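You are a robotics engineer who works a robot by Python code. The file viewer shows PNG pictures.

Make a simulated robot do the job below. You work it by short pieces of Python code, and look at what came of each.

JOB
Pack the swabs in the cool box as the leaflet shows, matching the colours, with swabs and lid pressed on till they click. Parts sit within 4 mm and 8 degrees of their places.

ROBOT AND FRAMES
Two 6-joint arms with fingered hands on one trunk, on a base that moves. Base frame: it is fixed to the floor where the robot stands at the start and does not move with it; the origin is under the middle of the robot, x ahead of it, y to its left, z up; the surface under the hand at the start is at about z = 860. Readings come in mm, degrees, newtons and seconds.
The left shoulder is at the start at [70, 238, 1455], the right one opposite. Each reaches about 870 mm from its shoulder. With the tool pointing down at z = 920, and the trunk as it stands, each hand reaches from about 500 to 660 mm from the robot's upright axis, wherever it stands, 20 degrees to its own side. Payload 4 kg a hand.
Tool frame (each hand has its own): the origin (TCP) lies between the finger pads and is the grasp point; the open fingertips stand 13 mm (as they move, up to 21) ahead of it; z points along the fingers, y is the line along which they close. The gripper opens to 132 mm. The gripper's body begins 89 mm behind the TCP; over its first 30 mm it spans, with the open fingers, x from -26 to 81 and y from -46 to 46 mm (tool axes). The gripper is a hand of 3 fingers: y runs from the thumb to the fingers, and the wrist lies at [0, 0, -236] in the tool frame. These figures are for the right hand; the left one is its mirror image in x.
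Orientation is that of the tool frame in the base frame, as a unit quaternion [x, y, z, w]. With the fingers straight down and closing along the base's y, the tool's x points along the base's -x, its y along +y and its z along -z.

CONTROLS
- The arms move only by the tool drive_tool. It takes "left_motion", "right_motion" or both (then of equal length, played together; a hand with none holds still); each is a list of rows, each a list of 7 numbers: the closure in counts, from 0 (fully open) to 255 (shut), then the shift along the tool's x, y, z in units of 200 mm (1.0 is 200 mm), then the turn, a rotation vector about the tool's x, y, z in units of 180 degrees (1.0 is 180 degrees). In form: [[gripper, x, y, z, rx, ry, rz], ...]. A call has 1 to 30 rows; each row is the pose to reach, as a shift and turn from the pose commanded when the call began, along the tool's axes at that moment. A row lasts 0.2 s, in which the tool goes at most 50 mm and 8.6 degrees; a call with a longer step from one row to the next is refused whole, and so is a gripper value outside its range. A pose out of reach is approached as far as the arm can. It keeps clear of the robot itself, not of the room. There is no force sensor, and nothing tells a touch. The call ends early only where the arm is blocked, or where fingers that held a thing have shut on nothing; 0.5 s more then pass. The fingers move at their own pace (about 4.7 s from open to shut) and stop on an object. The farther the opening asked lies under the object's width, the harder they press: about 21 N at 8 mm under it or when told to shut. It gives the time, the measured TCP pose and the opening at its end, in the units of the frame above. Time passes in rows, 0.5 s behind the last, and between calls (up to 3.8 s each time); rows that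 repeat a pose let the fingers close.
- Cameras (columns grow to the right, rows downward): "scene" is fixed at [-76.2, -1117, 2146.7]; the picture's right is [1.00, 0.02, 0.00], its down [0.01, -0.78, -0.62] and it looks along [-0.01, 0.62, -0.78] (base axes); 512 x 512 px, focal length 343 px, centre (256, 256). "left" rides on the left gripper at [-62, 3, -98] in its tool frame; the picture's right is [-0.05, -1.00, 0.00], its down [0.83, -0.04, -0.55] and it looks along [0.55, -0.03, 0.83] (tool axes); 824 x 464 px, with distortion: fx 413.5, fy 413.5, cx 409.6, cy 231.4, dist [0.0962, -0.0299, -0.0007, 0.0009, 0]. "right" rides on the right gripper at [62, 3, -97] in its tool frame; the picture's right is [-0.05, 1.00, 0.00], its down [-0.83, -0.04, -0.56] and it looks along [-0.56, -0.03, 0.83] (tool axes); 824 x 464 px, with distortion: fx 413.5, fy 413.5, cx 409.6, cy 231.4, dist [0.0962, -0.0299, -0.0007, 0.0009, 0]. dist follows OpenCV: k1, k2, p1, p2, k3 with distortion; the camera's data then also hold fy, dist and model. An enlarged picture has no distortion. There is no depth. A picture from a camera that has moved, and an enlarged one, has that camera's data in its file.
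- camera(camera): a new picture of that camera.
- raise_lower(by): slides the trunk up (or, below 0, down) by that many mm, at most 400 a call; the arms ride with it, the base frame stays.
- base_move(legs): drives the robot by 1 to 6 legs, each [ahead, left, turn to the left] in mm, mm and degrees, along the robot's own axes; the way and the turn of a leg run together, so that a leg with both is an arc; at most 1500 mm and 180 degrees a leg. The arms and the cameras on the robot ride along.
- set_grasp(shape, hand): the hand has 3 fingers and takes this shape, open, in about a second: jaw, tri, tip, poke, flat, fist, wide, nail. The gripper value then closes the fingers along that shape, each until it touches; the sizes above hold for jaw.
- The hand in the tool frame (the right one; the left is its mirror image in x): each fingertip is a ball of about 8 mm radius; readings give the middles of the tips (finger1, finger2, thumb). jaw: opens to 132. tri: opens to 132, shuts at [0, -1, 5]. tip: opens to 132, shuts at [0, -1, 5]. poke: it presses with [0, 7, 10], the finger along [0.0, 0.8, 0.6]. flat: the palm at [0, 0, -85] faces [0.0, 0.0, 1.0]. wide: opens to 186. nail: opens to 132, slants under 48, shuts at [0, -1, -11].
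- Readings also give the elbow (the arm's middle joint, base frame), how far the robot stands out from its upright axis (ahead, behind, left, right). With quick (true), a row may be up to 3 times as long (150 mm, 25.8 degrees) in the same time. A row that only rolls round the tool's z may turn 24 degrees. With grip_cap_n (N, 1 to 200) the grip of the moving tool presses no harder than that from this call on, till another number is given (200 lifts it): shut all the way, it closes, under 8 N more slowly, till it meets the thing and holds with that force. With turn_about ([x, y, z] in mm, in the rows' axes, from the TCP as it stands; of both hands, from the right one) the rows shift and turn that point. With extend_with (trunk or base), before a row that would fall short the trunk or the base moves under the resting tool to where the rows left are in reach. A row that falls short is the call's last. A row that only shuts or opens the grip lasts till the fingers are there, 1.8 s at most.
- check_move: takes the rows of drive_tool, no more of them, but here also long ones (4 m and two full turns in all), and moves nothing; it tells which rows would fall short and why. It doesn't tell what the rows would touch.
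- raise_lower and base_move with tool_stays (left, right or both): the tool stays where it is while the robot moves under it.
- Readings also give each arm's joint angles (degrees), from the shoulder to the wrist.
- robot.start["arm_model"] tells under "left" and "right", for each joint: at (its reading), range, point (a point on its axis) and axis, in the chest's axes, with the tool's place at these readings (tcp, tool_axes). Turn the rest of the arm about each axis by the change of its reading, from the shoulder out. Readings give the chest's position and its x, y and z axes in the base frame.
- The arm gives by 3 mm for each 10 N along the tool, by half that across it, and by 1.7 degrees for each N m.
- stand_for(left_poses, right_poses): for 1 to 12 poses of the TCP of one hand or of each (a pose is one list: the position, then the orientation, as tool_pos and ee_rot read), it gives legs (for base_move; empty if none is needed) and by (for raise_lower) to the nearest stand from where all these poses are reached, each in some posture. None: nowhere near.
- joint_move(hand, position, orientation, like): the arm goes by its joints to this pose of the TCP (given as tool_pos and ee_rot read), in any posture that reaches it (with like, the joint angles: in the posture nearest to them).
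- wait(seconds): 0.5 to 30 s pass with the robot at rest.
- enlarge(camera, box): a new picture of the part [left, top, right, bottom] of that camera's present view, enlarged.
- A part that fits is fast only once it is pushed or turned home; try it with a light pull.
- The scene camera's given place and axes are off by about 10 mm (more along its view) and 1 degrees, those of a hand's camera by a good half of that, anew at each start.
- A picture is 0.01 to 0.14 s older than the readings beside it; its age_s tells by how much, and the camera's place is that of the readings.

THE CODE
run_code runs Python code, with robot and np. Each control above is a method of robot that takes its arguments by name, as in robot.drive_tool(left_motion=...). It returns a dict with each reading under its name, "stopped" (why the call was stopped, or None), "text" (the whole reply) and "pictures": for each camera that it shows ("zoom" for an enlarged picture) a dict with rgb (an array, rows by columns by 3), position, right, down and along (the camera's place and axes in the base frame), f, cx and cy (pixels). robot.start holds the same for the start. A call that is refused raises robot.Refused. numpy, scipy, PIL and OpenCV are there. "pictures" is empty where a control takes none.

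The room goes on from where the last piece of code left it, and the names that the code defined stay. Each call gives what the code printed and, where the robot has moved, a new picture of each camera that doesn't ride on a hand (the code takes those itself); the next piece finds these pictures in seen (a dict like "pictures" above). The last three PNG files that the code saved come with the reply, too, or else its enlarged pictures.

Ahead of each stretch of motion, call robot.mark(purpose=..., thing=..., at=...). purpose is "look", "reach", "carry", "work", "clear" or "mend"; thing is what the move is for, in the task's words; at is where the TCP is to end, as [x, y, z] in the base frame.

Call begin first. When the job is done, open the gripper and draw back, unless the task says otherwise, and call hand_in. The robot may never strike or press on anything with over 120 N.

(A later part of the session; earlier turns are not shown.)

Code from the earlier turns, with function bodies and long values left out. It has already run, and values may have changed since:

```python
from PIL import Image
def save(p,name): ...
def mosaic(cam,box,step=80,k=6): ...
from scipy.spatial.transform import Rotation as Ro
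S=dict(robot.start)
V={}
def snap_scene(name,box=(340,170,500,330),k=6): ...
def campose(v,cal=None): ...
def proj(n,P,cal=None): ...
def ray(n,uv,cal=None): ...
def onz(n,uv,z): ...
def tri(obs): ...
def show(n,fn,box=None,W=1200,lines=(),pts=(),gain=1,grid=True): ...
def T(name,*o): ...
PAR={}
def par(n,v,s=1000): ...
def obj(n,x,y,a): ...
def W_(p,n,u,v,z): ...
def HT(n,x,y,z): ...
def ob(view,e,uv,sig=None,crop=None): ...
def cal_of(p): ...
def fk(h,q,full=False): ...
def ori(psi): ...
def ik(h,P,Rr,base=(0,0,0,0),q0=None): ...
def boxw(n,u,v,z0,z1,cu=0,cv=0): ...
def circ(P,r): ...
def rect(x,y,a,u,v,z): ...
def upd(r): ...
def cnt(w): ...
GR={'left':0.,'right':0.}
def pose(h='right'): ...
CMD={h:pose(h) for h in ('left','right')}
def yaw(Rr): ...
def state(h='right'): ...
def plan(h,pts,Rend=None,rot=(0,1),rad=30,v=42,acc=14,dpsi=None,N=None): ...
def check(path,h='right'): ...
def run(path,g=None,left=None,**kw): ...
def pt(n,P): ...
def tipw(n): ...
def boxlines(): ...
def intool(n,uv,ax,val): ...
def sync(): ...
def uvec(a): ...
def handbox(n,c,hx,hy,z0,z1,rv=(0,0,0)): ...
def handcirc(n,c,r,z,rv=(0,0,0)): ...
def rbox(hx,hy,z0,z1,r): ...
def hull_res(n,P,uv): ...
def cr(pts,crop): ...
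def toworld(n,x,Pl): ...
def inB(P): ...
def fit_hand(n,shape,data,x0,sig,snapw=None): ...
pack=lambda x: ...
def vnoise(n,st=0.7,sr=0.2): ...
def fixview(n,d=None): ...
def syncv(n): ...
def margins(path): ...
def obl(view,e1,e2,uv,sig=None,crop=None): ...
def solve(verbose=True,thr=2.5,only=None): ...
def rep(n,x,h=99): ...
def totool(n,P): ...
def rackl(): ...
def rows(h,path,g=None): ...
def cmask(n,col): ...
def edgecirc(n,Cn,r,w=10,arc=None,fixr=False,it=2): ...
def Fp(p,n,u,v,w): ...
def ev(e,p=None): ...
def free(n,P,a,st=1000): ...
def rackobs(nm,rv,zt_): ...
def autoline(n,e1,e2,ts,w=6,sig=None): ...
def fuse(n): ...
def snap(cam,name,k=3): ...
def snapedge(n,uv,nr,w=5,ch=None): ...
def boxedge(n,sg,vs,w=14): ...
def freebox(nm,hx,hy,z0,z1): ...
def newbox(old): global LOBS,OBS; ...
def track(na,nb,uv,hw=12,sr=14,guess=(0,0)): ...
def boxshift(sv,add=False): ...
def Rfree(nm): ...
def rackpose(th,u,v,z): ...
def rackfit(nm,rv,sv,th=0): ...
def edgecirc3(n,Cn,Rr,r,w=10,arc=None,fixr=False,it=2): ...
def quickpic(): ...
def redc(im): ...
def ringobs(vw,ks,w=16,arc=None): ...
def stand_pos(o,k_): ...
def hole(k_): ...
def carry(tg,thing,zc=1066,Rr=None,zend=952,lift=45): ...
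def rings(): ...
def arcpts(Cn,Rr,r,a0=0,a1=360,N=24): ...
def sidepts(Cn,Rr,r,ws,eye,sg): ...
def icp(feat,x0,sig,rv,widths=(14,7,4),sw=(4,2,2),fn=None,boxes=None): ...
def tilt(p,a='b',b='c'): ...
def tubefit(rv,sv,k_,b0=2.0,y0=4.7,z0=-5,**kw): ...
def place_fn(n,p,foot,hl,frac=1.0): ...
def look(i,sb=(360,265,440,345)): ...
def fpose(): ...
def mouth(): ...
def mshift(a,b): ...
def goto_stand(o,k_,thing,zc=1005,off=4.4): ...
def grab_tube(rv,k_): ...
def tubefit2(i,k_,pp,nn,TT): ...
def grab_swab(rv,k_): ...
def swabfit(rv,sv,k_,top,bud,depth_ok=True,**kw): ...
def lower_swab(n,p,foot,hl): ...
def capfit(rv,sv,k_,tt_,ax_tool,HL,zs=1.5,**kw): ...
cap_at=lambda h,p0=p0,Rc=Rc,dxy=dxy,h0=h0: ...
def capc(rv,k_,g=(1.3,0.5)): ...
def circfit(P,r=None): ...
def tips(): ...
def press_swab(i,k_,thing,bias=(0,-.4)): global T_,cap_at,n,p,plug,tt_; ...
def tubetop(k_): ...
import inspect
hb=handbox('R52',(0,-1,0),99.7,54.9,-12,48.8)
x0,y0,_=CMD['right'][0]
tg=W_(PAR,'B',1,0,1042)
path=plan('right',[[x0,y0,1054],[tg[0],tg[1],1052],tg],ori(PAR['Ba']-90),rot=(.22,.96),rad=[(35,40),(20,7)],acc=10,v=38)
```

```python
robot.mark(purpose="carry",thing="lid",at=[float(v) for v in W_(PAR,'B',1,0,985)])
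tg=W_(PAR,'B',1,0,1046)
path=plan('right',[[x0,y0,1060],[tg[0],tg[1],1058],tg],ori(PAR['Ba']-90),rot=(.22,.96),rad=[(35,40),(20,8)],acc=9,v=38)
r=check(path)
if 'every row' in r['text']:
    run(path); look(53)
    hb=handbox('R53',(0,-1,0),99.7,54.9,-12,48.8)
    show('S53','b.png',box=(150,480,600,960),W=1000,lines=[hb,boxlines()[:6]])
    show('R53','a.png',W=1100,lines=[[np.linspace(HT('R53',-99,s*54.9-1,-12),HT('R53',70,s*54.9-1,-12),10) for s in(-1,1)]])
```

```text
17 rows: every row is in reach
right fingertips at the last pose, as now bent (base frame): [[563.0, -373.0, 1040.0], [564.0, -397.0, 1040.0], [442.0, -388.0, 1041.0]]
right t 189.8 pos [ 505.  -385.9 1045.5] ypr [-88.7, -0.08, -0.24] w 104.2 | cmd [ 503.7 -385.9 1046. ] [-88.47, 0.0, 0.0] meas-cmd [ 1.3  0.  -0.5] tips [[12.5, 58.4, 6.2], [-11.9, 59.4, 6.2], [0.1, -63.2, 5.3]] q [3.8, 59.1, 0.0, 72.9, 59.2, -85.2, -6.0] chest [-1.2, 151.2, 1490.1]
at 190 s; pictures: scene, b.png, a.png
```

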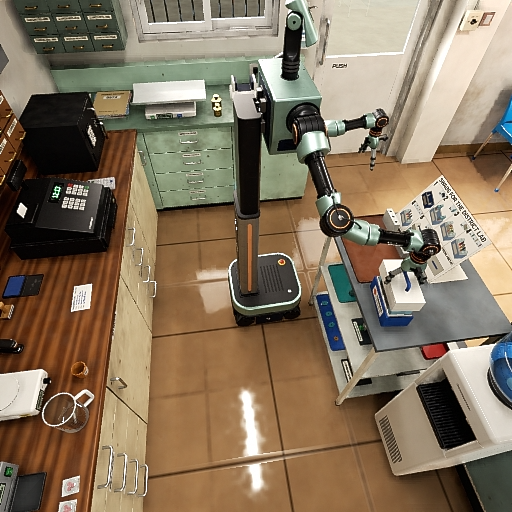

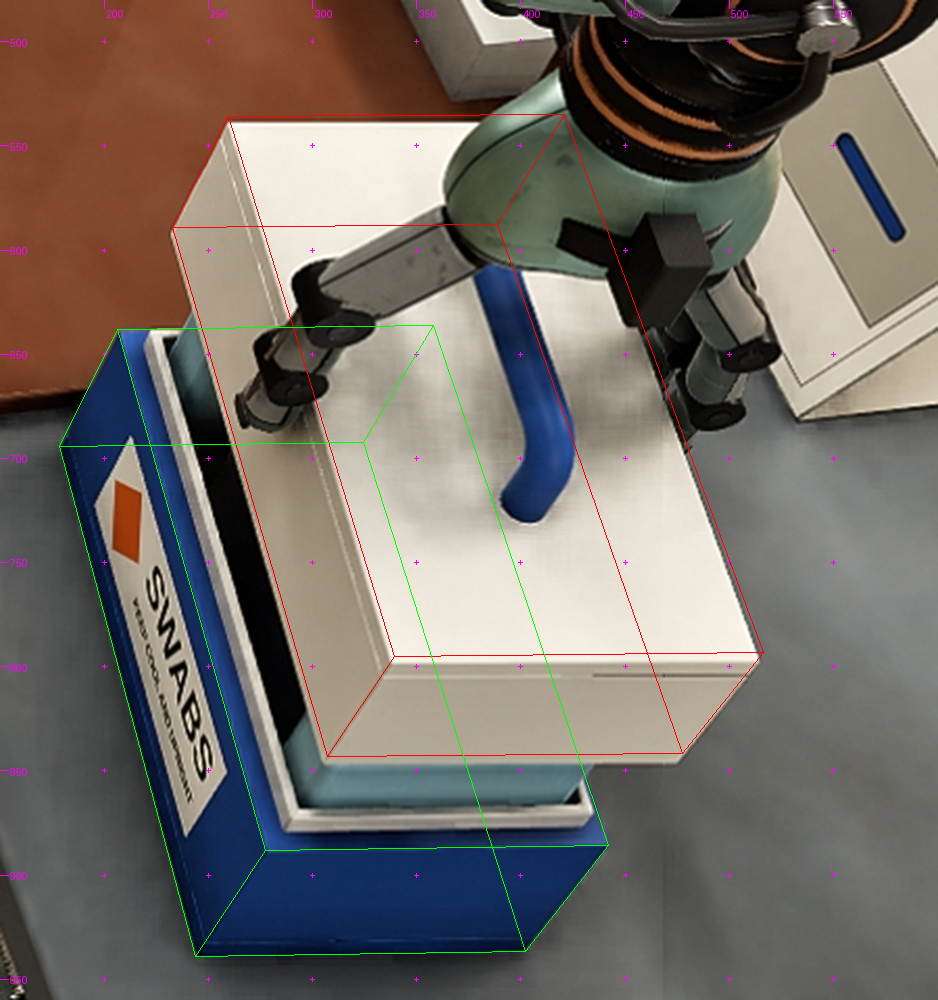

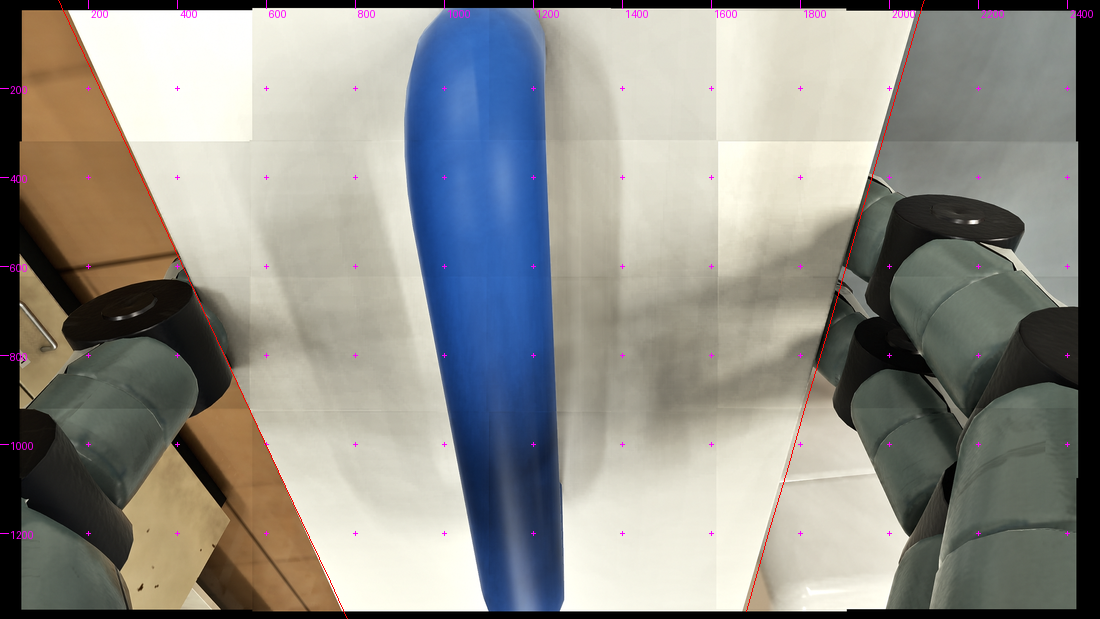

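```python
def lidR(p): return Ro.from_euler('zyx',[p['a'],p['b'],p['c']],degrees=True)
def lidP(p,u,v,z): return np.array([p['x'],p['y'],p['z']])+lidR(p).apply([u,v,z])   # origin at bottom centre, u short, v long
def seg(f,A,B,t0,t1,n):
    A=f(*A);B=f(*B); t=np.linspace(t0,t1,n)[:,None]; P=A+(B-A)*t; return (P,P+(B-A)*.01)
def lidfeat(sv,rv):
    def feat(p):
        f=lambda u,v,z:lidP(p,u,v,z); a,b,h=p['hu'],p['hv'],p['h']
        F=[(sv,seg(f,(-a,-b,0),(a,-b,0),.05,.95,14)),(sv,seg(f,(-a,-b,0),(-a,b,0),.12,.97,18)),
           (sv,seg(f,(-a,b,0),(-a,b,h),.1,.9,6)),(sv,seg(f,(-a,b,h),(a,b,h),.05,.6,8)),
           (sv,seg(f,(a,-b,h),(a,b,h),.03,.3,8)),(sv,seg(f,(a,-b,0),(a,-b,h),.1,.9,6)),(sv,seg(f,(-a,-b,h),(a,-b,h),.05,.95,10)),
           (rv,seg(f,(-a,-72,h),(-a,-15,h),0,1,8)),(rv,seg(f,(-a,20,h),(-a,50,h),0,1,8)),(rv,seg(f,(a,-72,h),(a,-30,h),0,1,8))]
        return F
    return feat
tp=V['R53']['tp']; print(tp, fpose())
x0_=dict(x=tp[0]-1,y=tp[1],z=tp[2]-49,a=1.4,b=0,c=0,hu=54.9,hv=99.8,h=60.8)
sg=dict(x=5,y=5,z=.7,a=2,b=.3,c=.4,hu=.3,hv=.3,h=.5)
p53,n=icp(lidfeat('S53','R53'),x0_,sg,'R53',widths=(20,8,4),sw=(5,3,2),boxes={'S53':(200,500,560,900)})
print(inB(np.array([p53['x'],p53['y'],p53['z']])))
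boxshift('S53')
show('S53','b.png',box=(270,770,530,910),W=1400,grid=False)
```

```text
[ 504.4 -386.3 1046. ] [ 504.5 -386.4 1046.1]
x=501.80±0.25, y=-388.67±0.31, z=996.25±0.47, a=0.97±0.07, b=0.19±0.18, c=-0.10±0.09, hu=54.79±0.09, hv=99.84±0.11, h=61.35±0.22, v0=-0.88±0.33, v1=0.10±0.55, v2=-0.08±0.48, v3=0.07±0.10, v4=-0.07±0.10, v5=-0.04±0.10
 med res [('S53', 0.0), ('S53', 0.0), ('S53', 0.3), ('S53', 0.0), ('S53', 0.2), ('S53', 0.3), ('S53', 0.1), ('R53', 0.0), ('R53', 0.1), ('R53', 0.2)]
R53 corrected tcp [ 503.4 -386.2 1046.1] shift [-1.   0.1  0.1] ypr [-88.68, 0.06, -0.41]
[ -1.   -2.7 996.2]
S53 box [502.75, -385.94, 1.51] change [0.0, 0.03, -0.01] 9 rms 0.11
at 190 s; pictures: fit.png, b.png
```

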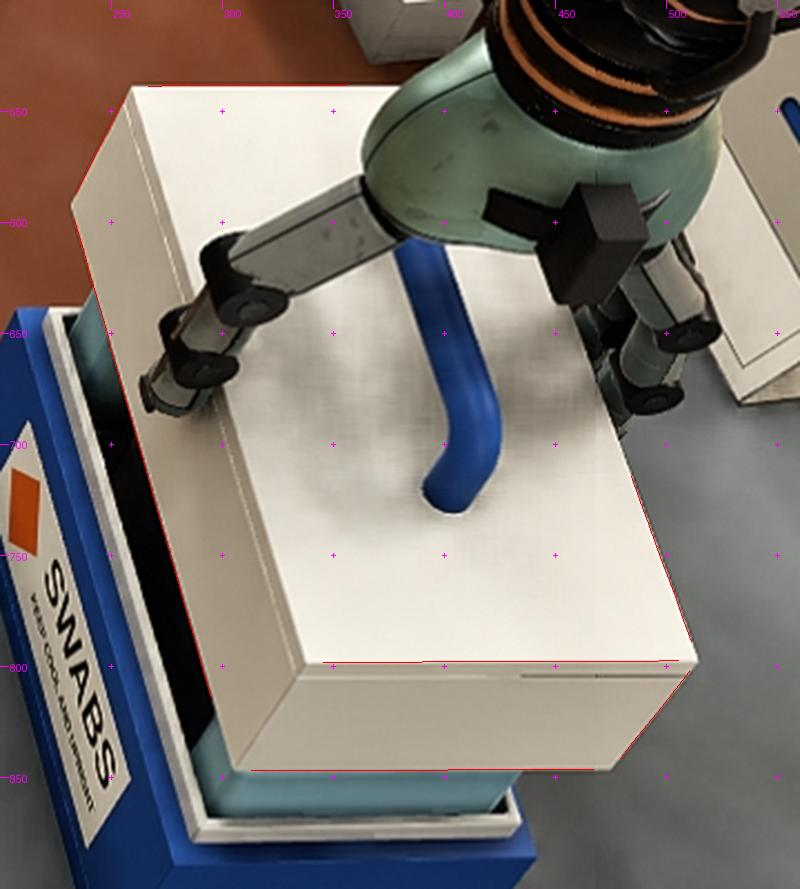

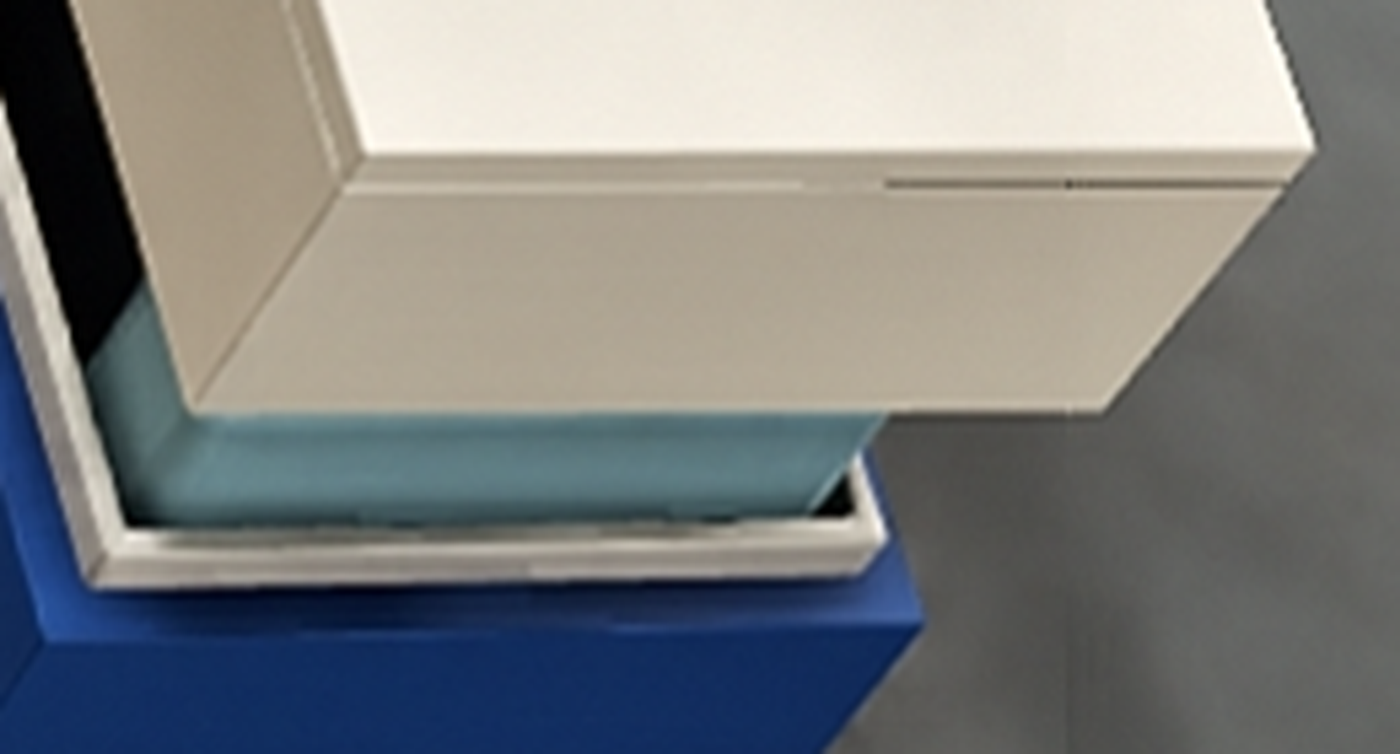

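```python
c0=CMD['right'][0]
tg=np.array([c0[0]+1.1,c0[1]+2.3,1000.0])
path=plan('right',[[tg[0],tg[1],1030],tg],ori(PAR['Ba']-90+.55),rot=(0,.5),rad=10,acc=5,v=16)
run(path); look(54)
tp=V['R54']['tp']; print(tp)
x0_=dict(x=tp[0]-2.5,y=tp[1]-2.3,z=tp[2]-49.5,a=1.5,b=0,c=0,hu=54.8,hv=99.8,h=61.2)
p54,n=icp(lidfeat('S54','R54'),x0_,sg,'R54',widths=(24,8,4),sw=(3,2,2),boxes={'S54':(170,520,560,950)})
print(inB(np.array([p54['x'],p54['y'],p54['z']])))
boxshift('S54')
show('S54','b.png',box=(260,790,520,920),W=1400,grid=False)
```

```text
right t 191.8 pos [ 506.  -384.   999.6] ypr [-87.89, 0.33, -0.16] w 104.2 | cmd [ 504.8 -383.6 1000. ] [-87.92, 0.0, 0.0] meas-cmd [ 1.2 -0.4 -0.4] tips [[12.5, 58.4, 6.2], [-11.9, 59.4, 6.2], [0.1, -63.2, 5.3]] q [6.9, 52.5, 0.0, 66.0, 52.7, -82.2, -11.0] chest [-1.3, 151.1, 1490.1]
[ 505.4 -384.   999.2]
x=503.56±0.25, y=-385.45±0.30, z=949.22±0.47, a=1.76±0.07, b=0.07±0.19, c=0.05±0.10, hu=54.64±0.09, hv=99.93±0.11, h=61.90±0.23, v0=-0.35±0.33, v1=0.16±0.55, v2=-0.22±0.48, v3=0.01±0.10, v4=0.00±0.10, v5=-0.06±0.10
 med res [('S54', 0.2), ('S54', 0.0), ('S54', 0.3), ('S54', 0.0), ('S54', 0.0), ('S54', 0.4), ('S54', 0.0), ('R54', 0.0), ('R54', 0.0), ('R54', 0.0)]
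R54 corrected tcp [ 505.  -384.   999.4] shift [-0.3  0.   0.3] ypr [-87.93, 0.26, -0.17]
[  0.8   0.5 949.2]
S54 box [502.75, -385.81, 1.59] change [0.01, 0.15, 0.07] 5 rms 0.08
at 192 s; pictures: scene, fit.png, b.png
```

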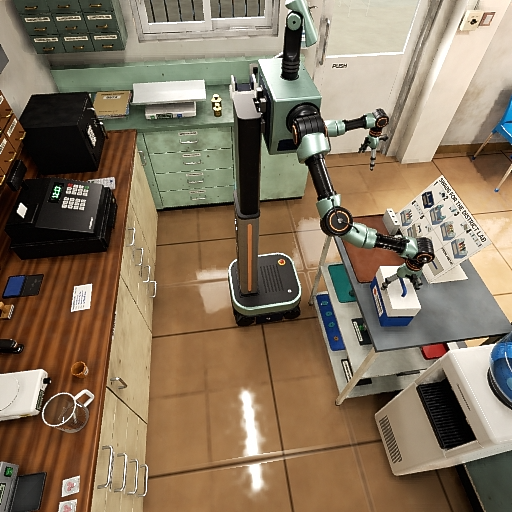

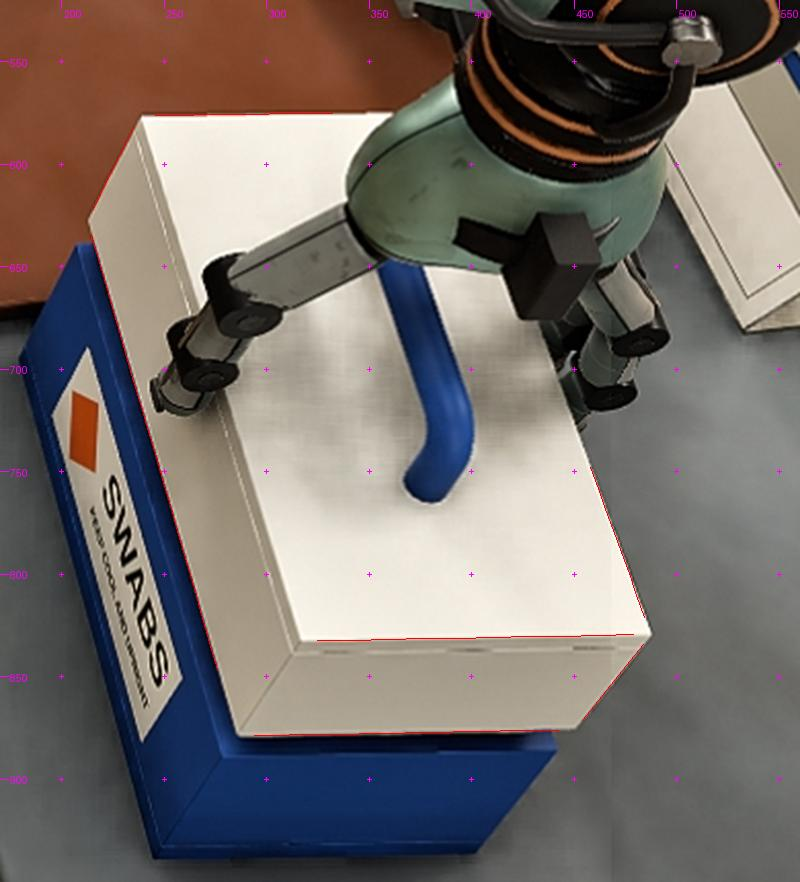

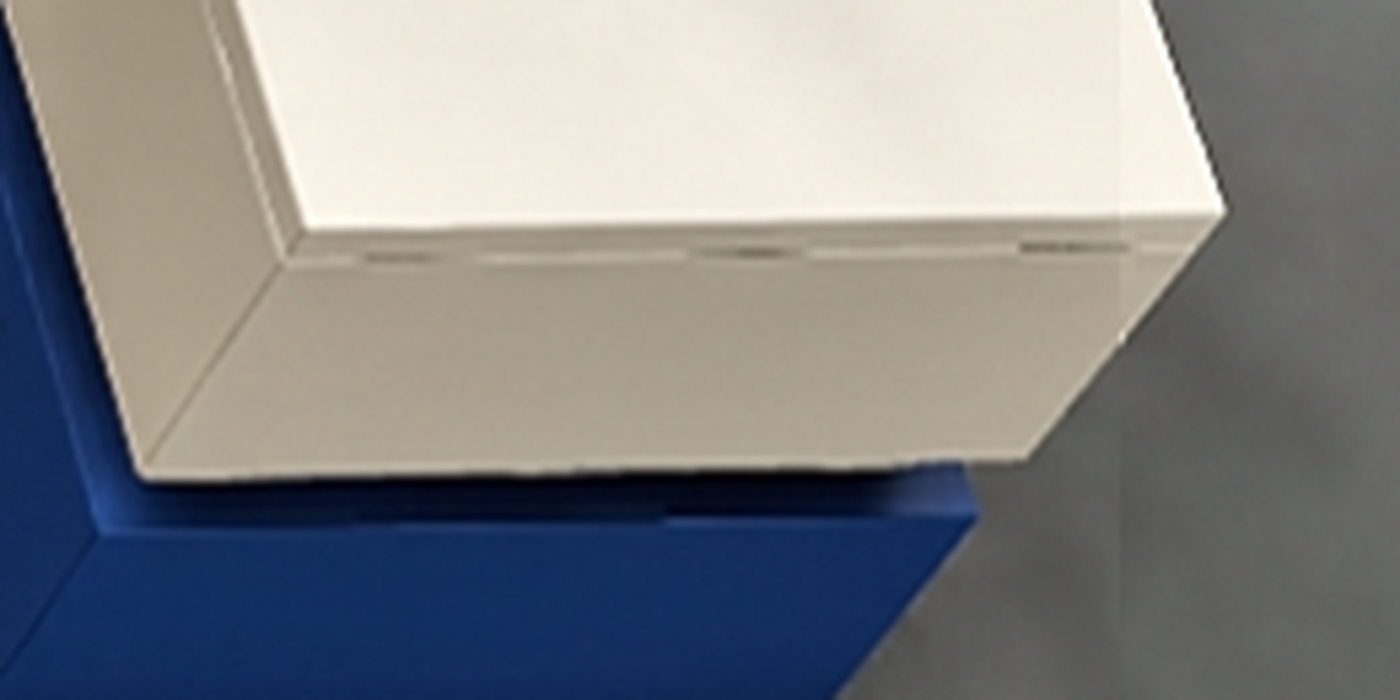

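```python
c0=CMD['right'][0]
tg=np.array([c0[0]-.6,c0[1]-.2,991.0])
path=plan('right',[[tg[0],tg[1],998],tg],ori(PAR['Ba']-90+.38),rot=(0,.3),rad=1,acc=2,v=4)
run(path); look(55)
tp=V['R55']['tp']; print(tp)
x0_=dict(x=tp[0]-2,y=tp[1]-1.8,z=tp[2]-49.5,a=1.5,b=0,c=0,hu=54.8,hv=99.8,h=61.5)
sg2=dict(sg); sg2.update(b=1,c=2)
p55,n=icp(lidfeat('S55','R55'),x0_,sg2,'R55',widths=(24,8,4),sw=(3,2,2),boxes={'S55':(170,520,560,950)})
print(inB(np.array([p55['x'],p55['y'],p55['z']])))
boxshift('S55')
show('S55','b.png',box=(260,790,520,920),W=1400,grid=False)
```

```text
right t 193.1 pos [ 503.6 -385.3  990.3] ypr [-88.06, 0.16, 0.0] w 104.2 | cmd [ 504.2 -383.8  991. ] [-88.09, 0.0, 0.0] meas-cmd [-0.6 -1.5 -0.7] tips [[12.5, 58.4, 6.2], [-11.4, 59.4, 4.6], [0.1, -63.2, 5.3]] q [7.0, 51.6, 0.0, 64.9, 52.0, -81.2, -11.6] chest [-1.1, 151.1, 1490.1]
[ 504.  -384.8  990.8]
x=502.09±0.26, y=-386.10±0.30, z=940.92±0.47, a=1.62±0.07, b=0.24±0.22, c=-0.05±0.10, hu=54.72±0.09, hv=99.79±0.11, h=61.39±0.23, v0=-0.41±0.33, v1=0.03±0.55, v2=-0.01±0.48, v3=0.06±0.10, v4=-0.03±0.10, v5=-0.02±0.10
 med res [('S55', 0.0), ('S55', 0.0), ('S55', 0.0), ('S55', 0.2), ('S55', 0.0), ('S55', 0.2), ('S55', 0.0), ('R55', 0.0), ('R55', 0.0), ('R55', 0.0)]
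R55 corrected tcp [ 503.5 -384.7  990.7] shift [-0.5  0.1 -0. ] ypr [-87.96, 0.22, -0.09]
[ -0.7  -0.1 940.9]
S55 box [502.76, -385.86, 1.56] change [0.01, 0.11, 0.04] 4 rms 0.03
at 193 s; pictures: scene, fit.png, b.png
```

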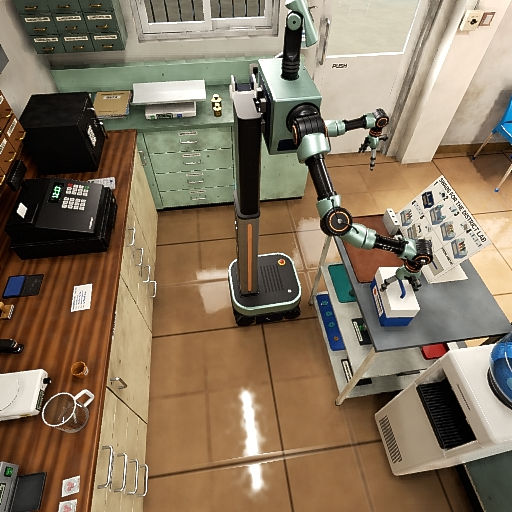

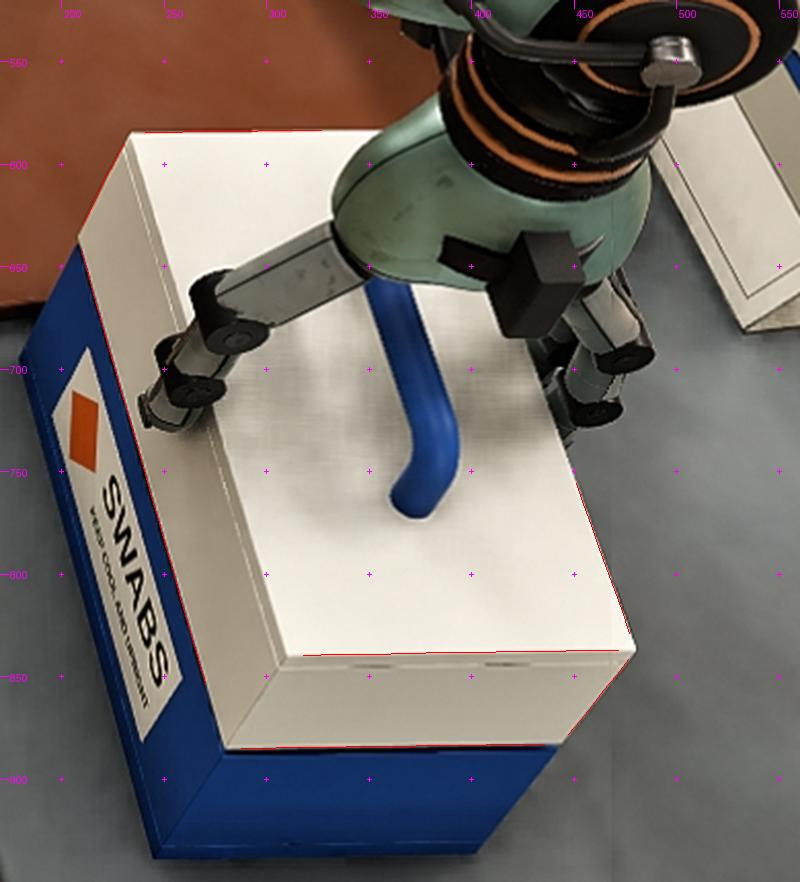

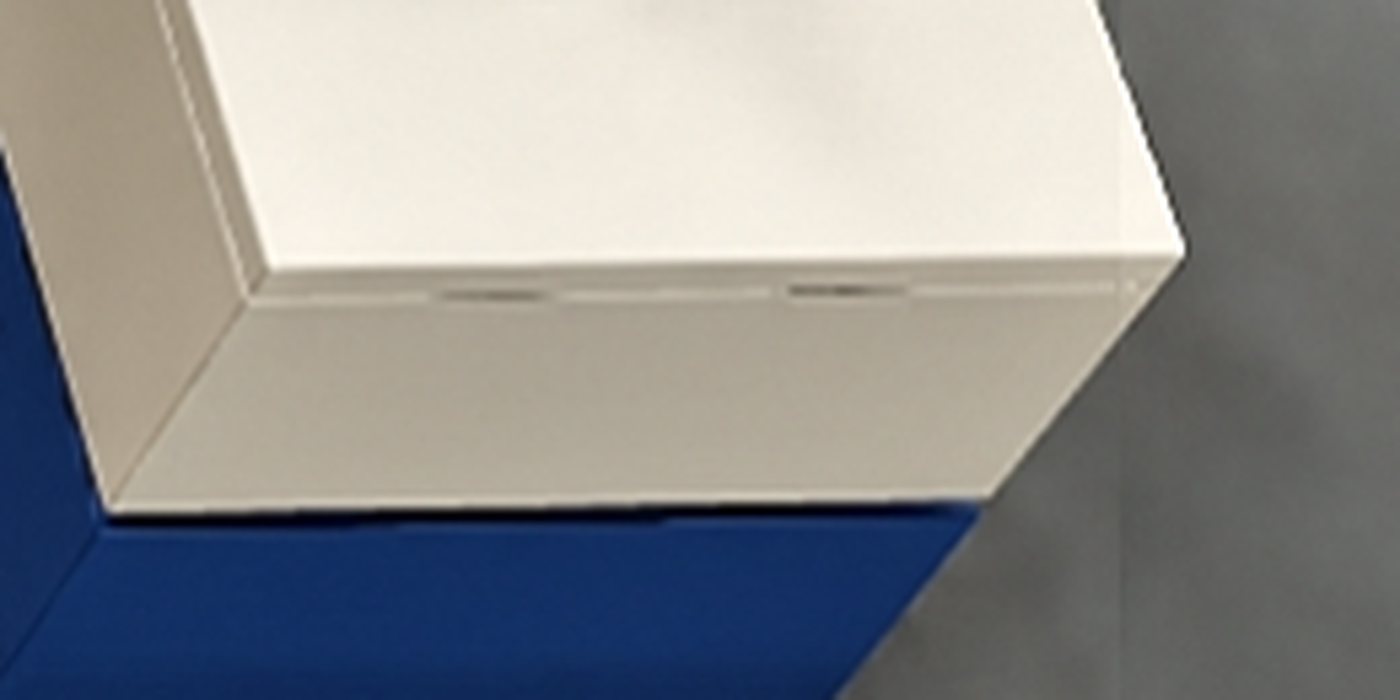

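```python
c0=CMD['right'][0]
tg=np.array([c0[0]+.3,c0[1],977.5])
robot.mark(purpose="work",thing="lid",at=[float(tg[0]),float(tg[1]),985.0])
path=plan('right',[tg],acc=2,v=3)
run(path); look(56)
tp=V['R56']['tp']; print(tp)
x0_=dict(x=tp[0]-2,y=tp[1]-1.8,z=937,a=1.5,b=0,c=0,hu=54.8,hv=99.8,h=61.5)
sg3=dict(sg2); sg3.update(z=3,hu=.1,hv=.1)
p56,n=icp(lidfeat('S56','R56'),x0_,sg3,'R56',widths=(30,8,4),sw=(3,2,2),boxes={'S56':(170,520,560,950)})
print(inB(np.array([p56['x'],p56['y'],p56['z']])))
boxshift('S56')
show('S56','b.png',box=(260,790,520,920),W=1400,grid=False)
show('R56','a.png',W=1100,lines=[[np.linspace(HT('R56',-99,s*54.9-1,-12),HT('R56',70,s*54.9-1,-12),10) for s in(-1,1)]])
```

```text
right t 195.0 pos [ 505.9 -385.4  985.6] ypr [-87.73, -0.17, 0.16] w 101.6 | cmd [ 504.5 -383.8  977.5] [-88.09, 0.0, 0.0] meas-cmd [ 1.4 -1.6  8.1] tips [[11.5, 58.1, 5.2], [-12.5, 57.5, 5.5], [-0.3, -63.9, 3.7]] q [8.6, 50.3, 0.0, 62.5, 50.3, -80.7, -13.2] chest [-6.7, 152.5, 1489.1]
[ 505.9 -384.4  985.3]
x=503.22±0.29, y=-385.24±0.37, z=937.15±0.61, a=1.75±0.07, b=0.09±0.22, c=0.10±0.09, hu=54.83±0.07, hv=99.82±0.08, h=61.50±0.23, v0=-0.19±0.34, v1=0.01±0.57, v2=-0.01±0.52, v3=0.08±0.10, v4=0.00±0.10, v5=-0.03±0.10
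 med res [('S56', 0.0), ('S56', 0.0), ('S56', 0.1), ('S56', 0.1), ('S56', 0.0), ('S56', 0.0), ('S56', 0.1), ('R56', 0.0), ('R56', 0.0), ('R56', 0.1)]
R56 corrected tcp [ 505.7 -384.3  985.2] shift [-0.2  0.1 -0.1] ypr [-87.8, -0.03, 0.13]
[  0.5   0.7 937.2]
S56 box [502.77, -385.83, 1.58] change [0.02, 0.14, 0.05] 4 rms 0.04
at 195 s; pictures: scene, fit.png, b.png, a.png
```

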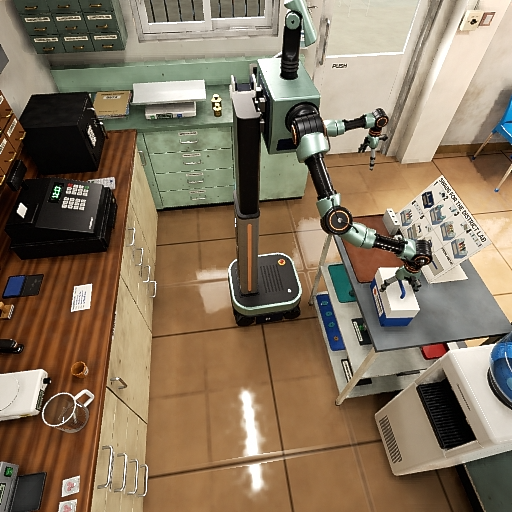

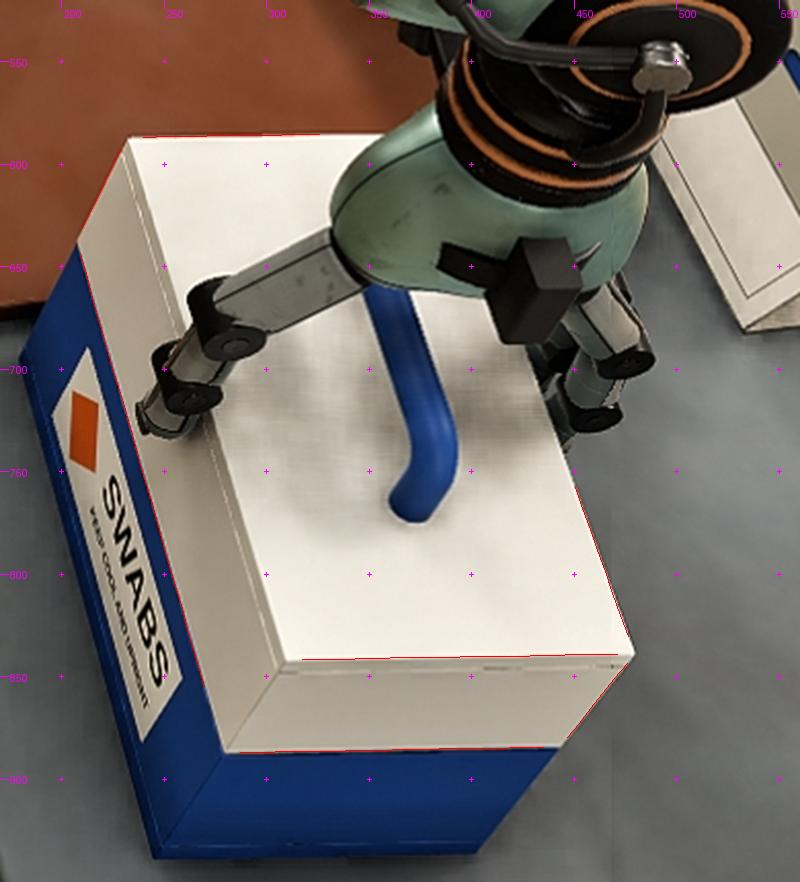

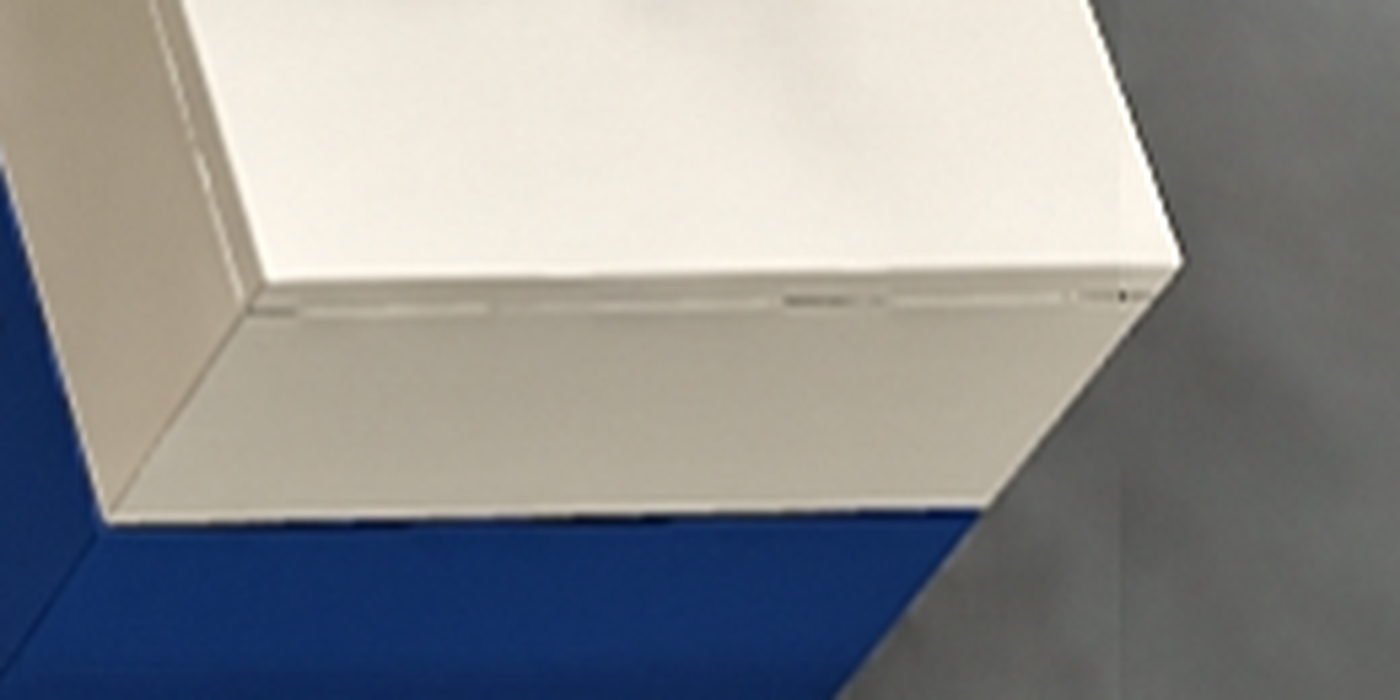

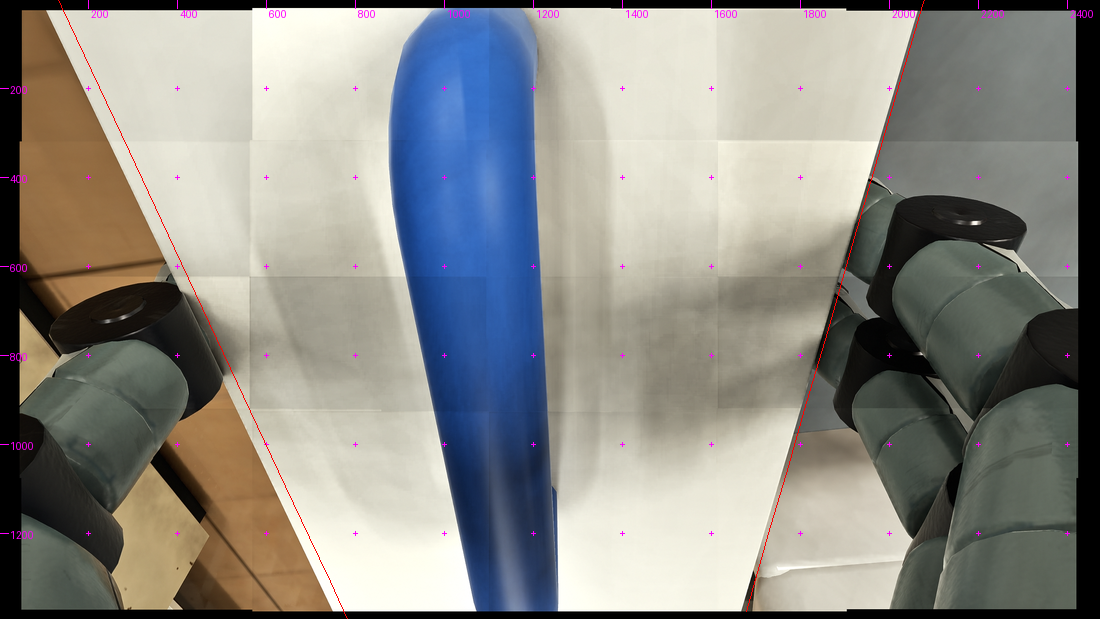

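```python
c0=CMD['right'][0]
tg=np.array([c0[0],c0[1]-.3,992.5])
robot.mark(purpose="work",thing="lid",at=[float(v) for v in tg])
path=plan('right',[tg],acc=3,v=5)
run(path); look(57)
tp=V['R57']['tp']; print(tp)
x0_=dict(x=tp[0]-2,y=tp[1]-1.3,z=tp[2]-49,a=1.5,b=0,c=0,hu=54.8,hv=99.8,h=61.5)
p57,n=icp(lidfeat('S57','R57'),x0_,sg3,'R57',widths=(30,8,4),sw=(3,2,2))
print(inB(np.array([p57['x'],p57['y'],p57['z']])))
try: boxshift('S57')
except Exception as e: print(e)
def side(views,box,fn,W=700,gain=1.3,lines=()):
    ims=[]
    for v in views:
        show(v,'_t.jpg',box=box,W=W,gain=gain,lines=lines); ims.append(Image.open('_t.jpg').copy())
    I=Image.new('RGB',(sum(i.width for i in ims),ims[0].height)); x=0
    for i in ims: I.paste(i,(x,0)); x+=i.width
    I.save(fn)
side(['S56','S57'],(220,810,400,960),'b.png')
side(['S56','S57'],(160,570,300,740),'a.png')
```

```text
right t 196.5 pos [ 504.9 -384.7  993.1] ypr [-88.06, 0.16, -0.16] w 102.8 | cmd [ 504.5 -384.1  992.5] [-88.09, 0.0, 0.0] meas-cmd [ 0.4 -0.6  0.6] tips [[11.8, 59.3, 4.4], [-11.7, 58.6, 4.6], [-0.2, -63.1, 3.2]] q [7.1, 51.7, 0.0, 64.9, 52.0, -81.4, -11.6] chest [-1.7, 150.3, 1489.5]
[ 504.6 -384.6  992. ]
x=502.56±0.29, y=-386.32±0.37, z=943.45±0.61, a=1.62±0.07, b=0.24±0.22, c=-0.59±0.09, hu=54.79±0.07, hv=99.81±0.08, h=61.54±0.22, v0=-0.04±0.35, v1=-0.01±0.57, v2=0.01±0.52, v3=0.08±0.10, v4=0.02±0.10, v5=-0.05±0.10
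 med res [('S57', 0.0), ('S57', 0.0), ('S57', 0.0), ('S57', 0.1), ('S57', 0.0), ('S57', 0.3), ('S57', 0.0), ('R57', 0.0), ('R57', 0.0), ('R57', 0.1)]
R57 corrected tcp [ 504.6 -384.5  992. ] shift [-0.   0.1 -0.1] ypr [-87.98, 0.19, -0.19]
[ -0.2  -0.3 943.5]
S57 box [502.76, -385.81, 1.58] change [0.01, 0.16, 0.06] 4 rms 0.05
at 196 s; pictures: scene, b.png, a.png
```

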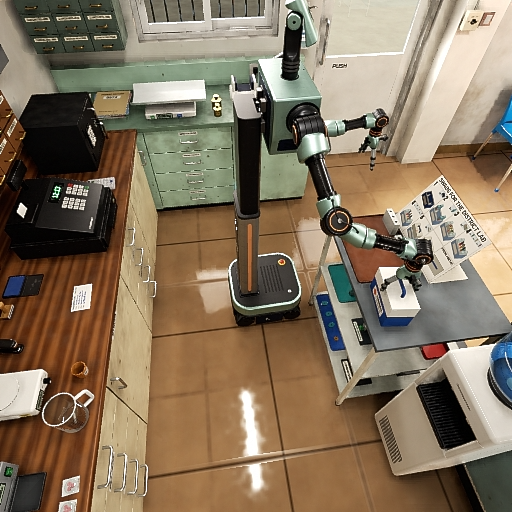

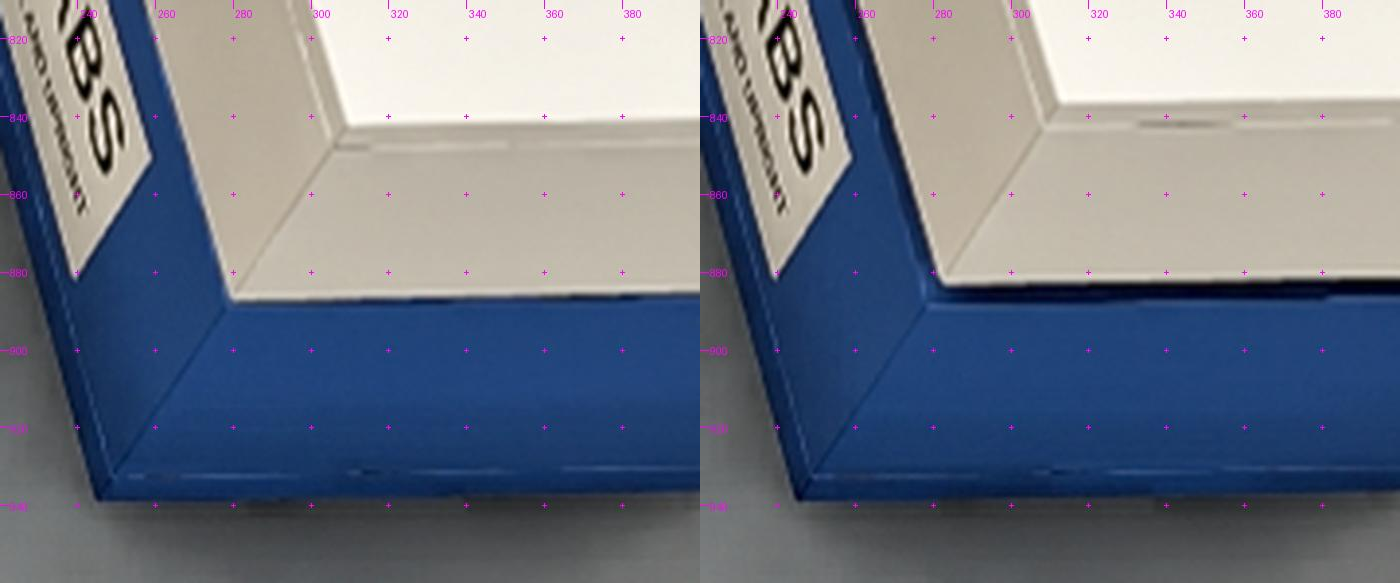

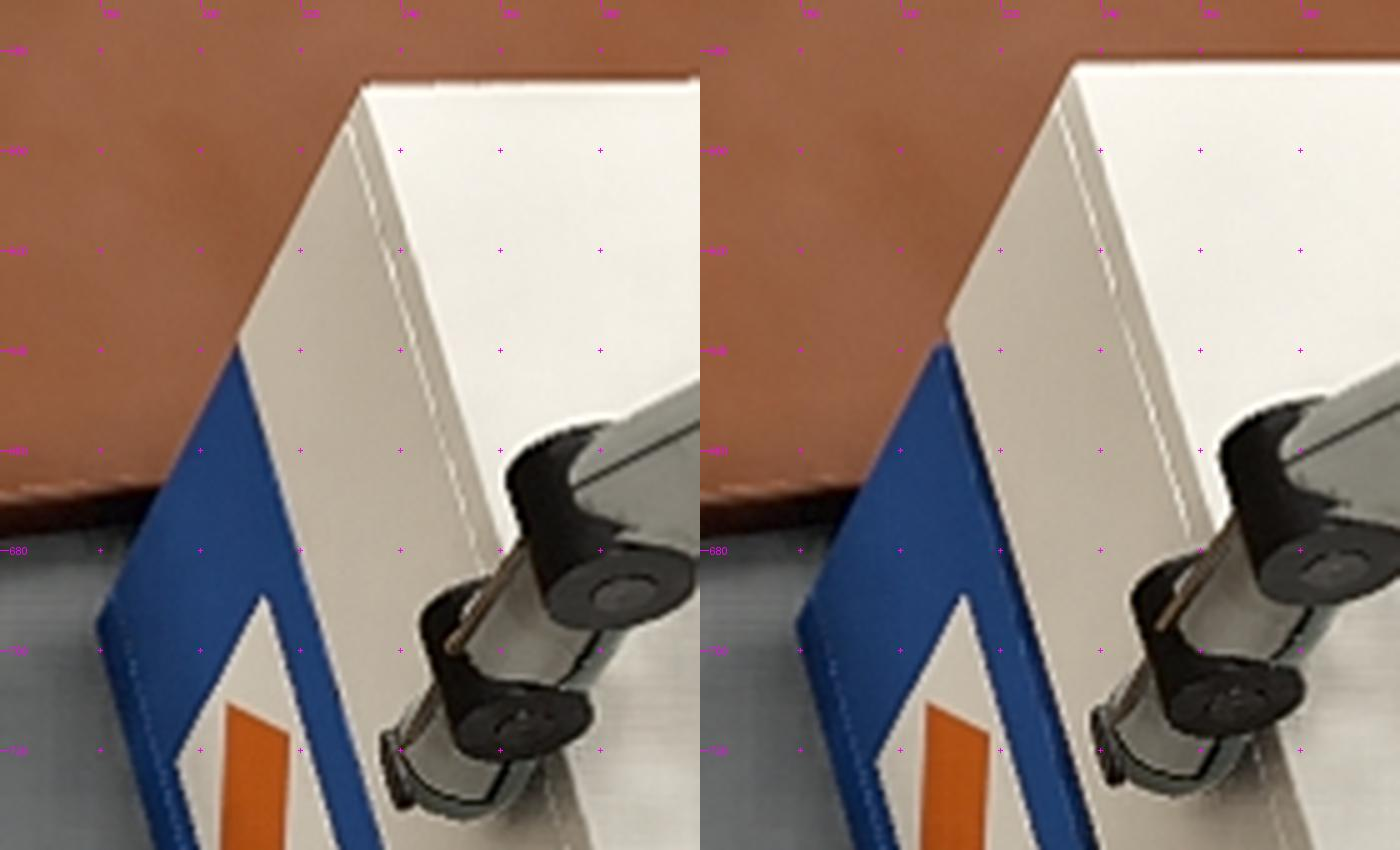

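```python
c0=CMD['right'][0]
robot.mark(purpose="work",thing="lid",at=[float(c0[0]),float(c0[1]),1004.0])
path=plan('right',[[c0[0],c0[1],1004.0]],acc=3,v=6)
run(path); look(58)
def lidfit(i,z=None,fn=None):
    tp=V[f'R{i}']['tp']
    x0_=dict(x=tp[0]-2,y=tp[1]-1.5,z=z or tp[2]-48.6,a=1.6,b=0,c=0,hu=54.8,hv=99.8,h=61.5)
    s=dict(sg3); s.update(h=.05,hu=.05,hv=.05)
    p,n=icp(lidfeat(f'S{i}',f'R{i}'),x0_,s,f'R{i}',widths=(34,8,4),sw=(3,2,2),boxes={f'S{i}':(170,520,560,950)} if fn else None,fn=fn)
    print('lid in box',inB(np.array([p['x'],p['y'],p['z']])),'in tool',totool(n,[p['x'],p['y'],p['z']])); return p
p58=lidfit(58,fn='fit.png')
```

```text
right t 197.7 pos [ 505.2 -383.9 1004.7] ypr [-88.06, 0.16, -0.16] w 102.8 | cmd [ 504.5 -384.1 1004. ] [-88.09, 0.0, 0.0] meas-cmd [0.7 0.2 0.7] tips [[11.8, 59.3, 4.4], [-12.1, 57.3, 4.7], [-0.2, -63.8, 4.5]] q [6.3, 53.2, 0.0, 66.9, 53.4, -82.4, -10.5] chest [-1.8, 150.2, 1489.5]
x=501.52±0.25, y=-385.98±0.32, z=955.05±0.49, a=1.64±0.07, b=0.37±0.22, c=-0.02±0.08, hu=54.85±0.04, hv=99.78±0.05, h=61.50±0.05, v0=-0.94±0.32, v1=-0.20±0.56, v2=0.39±0.50, v3=0.10±0.09, v4=-0.07±0.10, v5=-0.04±0.09
 med res [('S58', 0.3), ('S58', 0.2), ('S58', 0.2), ('S58', 0.0), ('S58', 0.3), ('S58', 0.0), ('S58', 0.2), ('R58', 0.0), ('R58', 0.0), ('R58', 0.0)]
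R58 corrected tcp [ 503.8 -384.1 1003.6] shift [-1.1  0.1 -0.5] ypr [-88.02, 0.28, -0.23]
lid in box [ -1.2   0.  955. ] in tool [-2.1 -2.1 48.6]
at 198 s; pictures: scene, fit.png
```

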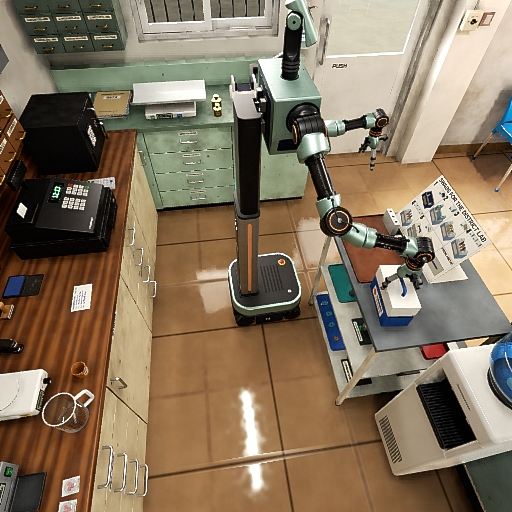

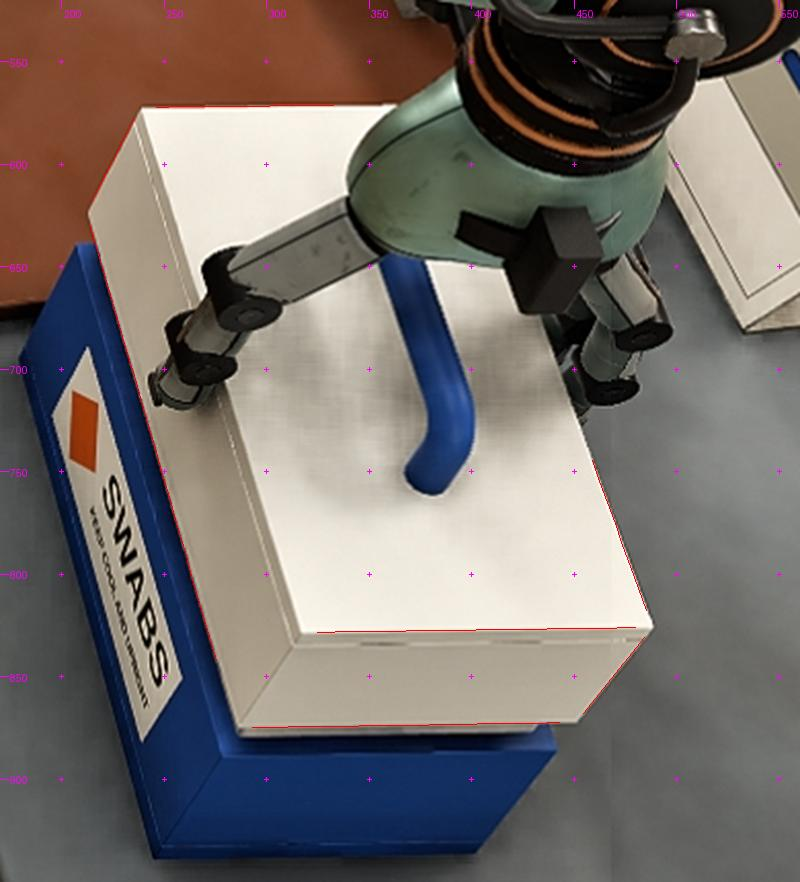

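```python
c0=CMD['right'][0]
tg=np.array([c0[0]+.8,c0[1],985.5])
robot.mark(purpose="work",thing="lid",at=[float(tg[0]),float(tg[1]),984.0])
path=plan('right',[[tg[0],tg[1],1001],tg],rad=1,acc=2.5,v=4)
run(path); look(59)
p59=lidfit(59); p56=lidfit(56)
boxshift('S59')
side(['S56','S59'],(260,850,340,910),'b.png')
side(['S56','S59'],(410,840,490,910),'a.png')
```

```text
right t 199.5 pos [ 505.2 -384.   987.4] ypr [-88.06, 0.16, 0.0] w 102.7 | cmd [ 505.3 -384.1  985.5] [-88.09, 0.0, 0.0] meas-cmd [-0.1  0.1  1.9] tips [[12.1, 58.4, 4.7], [-12.1, 57.3, 4.7], [-0.2, -63.8, 4.5]] q [8.0, 50.7, 0.0, 63.3, 51.0, -80.9, -12.6] chest [-3.2, 150.1, 1489.2]
x=503.03±0.24, y=-385.48±0.32, z=937.79±0.50, a=1.74±0.06, b=0.12±0.22, c=0.10±0.08, hu=54.80±0.04, hv=99.80±0.05, h=61.50±0.05, v0=-0.16±0.32, v1=-0.05±0.56, v2=0.09±0.50, v3=0.10±0.09, v4=0.03±0.10, v5=-0.07±0.09
 med res [('S59', 0.0), ('S59', 0.0), ('S59', 0.0), ('S59', 0.1), ('S59', 0.0), ('S59', 0.1), ('S59', 0.1), ('R59', 0.1), ('R59', 0.0), ('R59', 0.0)]
R59 corrected tcp [ 505.  -383.7  986. ] shift [-0.1  0.1 -0.2] ypr [-87.88, 0.27, -0.06]
lid in box [  0.3   0.5 937.8] in tool [-1.9 -2.  48.2]
x=503.18±0.24, y=-385.27±0.32, z=937.17±0.50, a=1.76±0.06, b=0.13±0.22, c=0.11±0.08, hu=54.81±0.04, hv=99.80±0.05, h=61.50±0.05, v0=-0.21±0.32, v1=0.02±0.56, v2=-0.01±0.50, v3=0.09±0.09, v4=0.00±0.10, v5=-0.04±0.09
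 med res [('S56', 0.0), ('S56', 0.0), ('S56', 0.1), ('S56', 0.1), ('S56', 0.0), ('S56', 0.0), ('S56', 0.2), ('R56', 0.0), ('R56', 0.0), ('R56', 0.1)]
R56 corrected tcp [ 505.6 -384.2  985.2] shift [-0.2  0.1 -0.1] ypr [-87.79, -0.02, 0.12]
lid in box [  0.5   0.7 937.2] in tool [-0.9 -2.6 48.1]
S59 box [502.75, -385.84, 1.57] change [-0.0, 0.13, 0.05] 4 rms 0.04
at 199 s; pictures: scene, b.png, a.png
```

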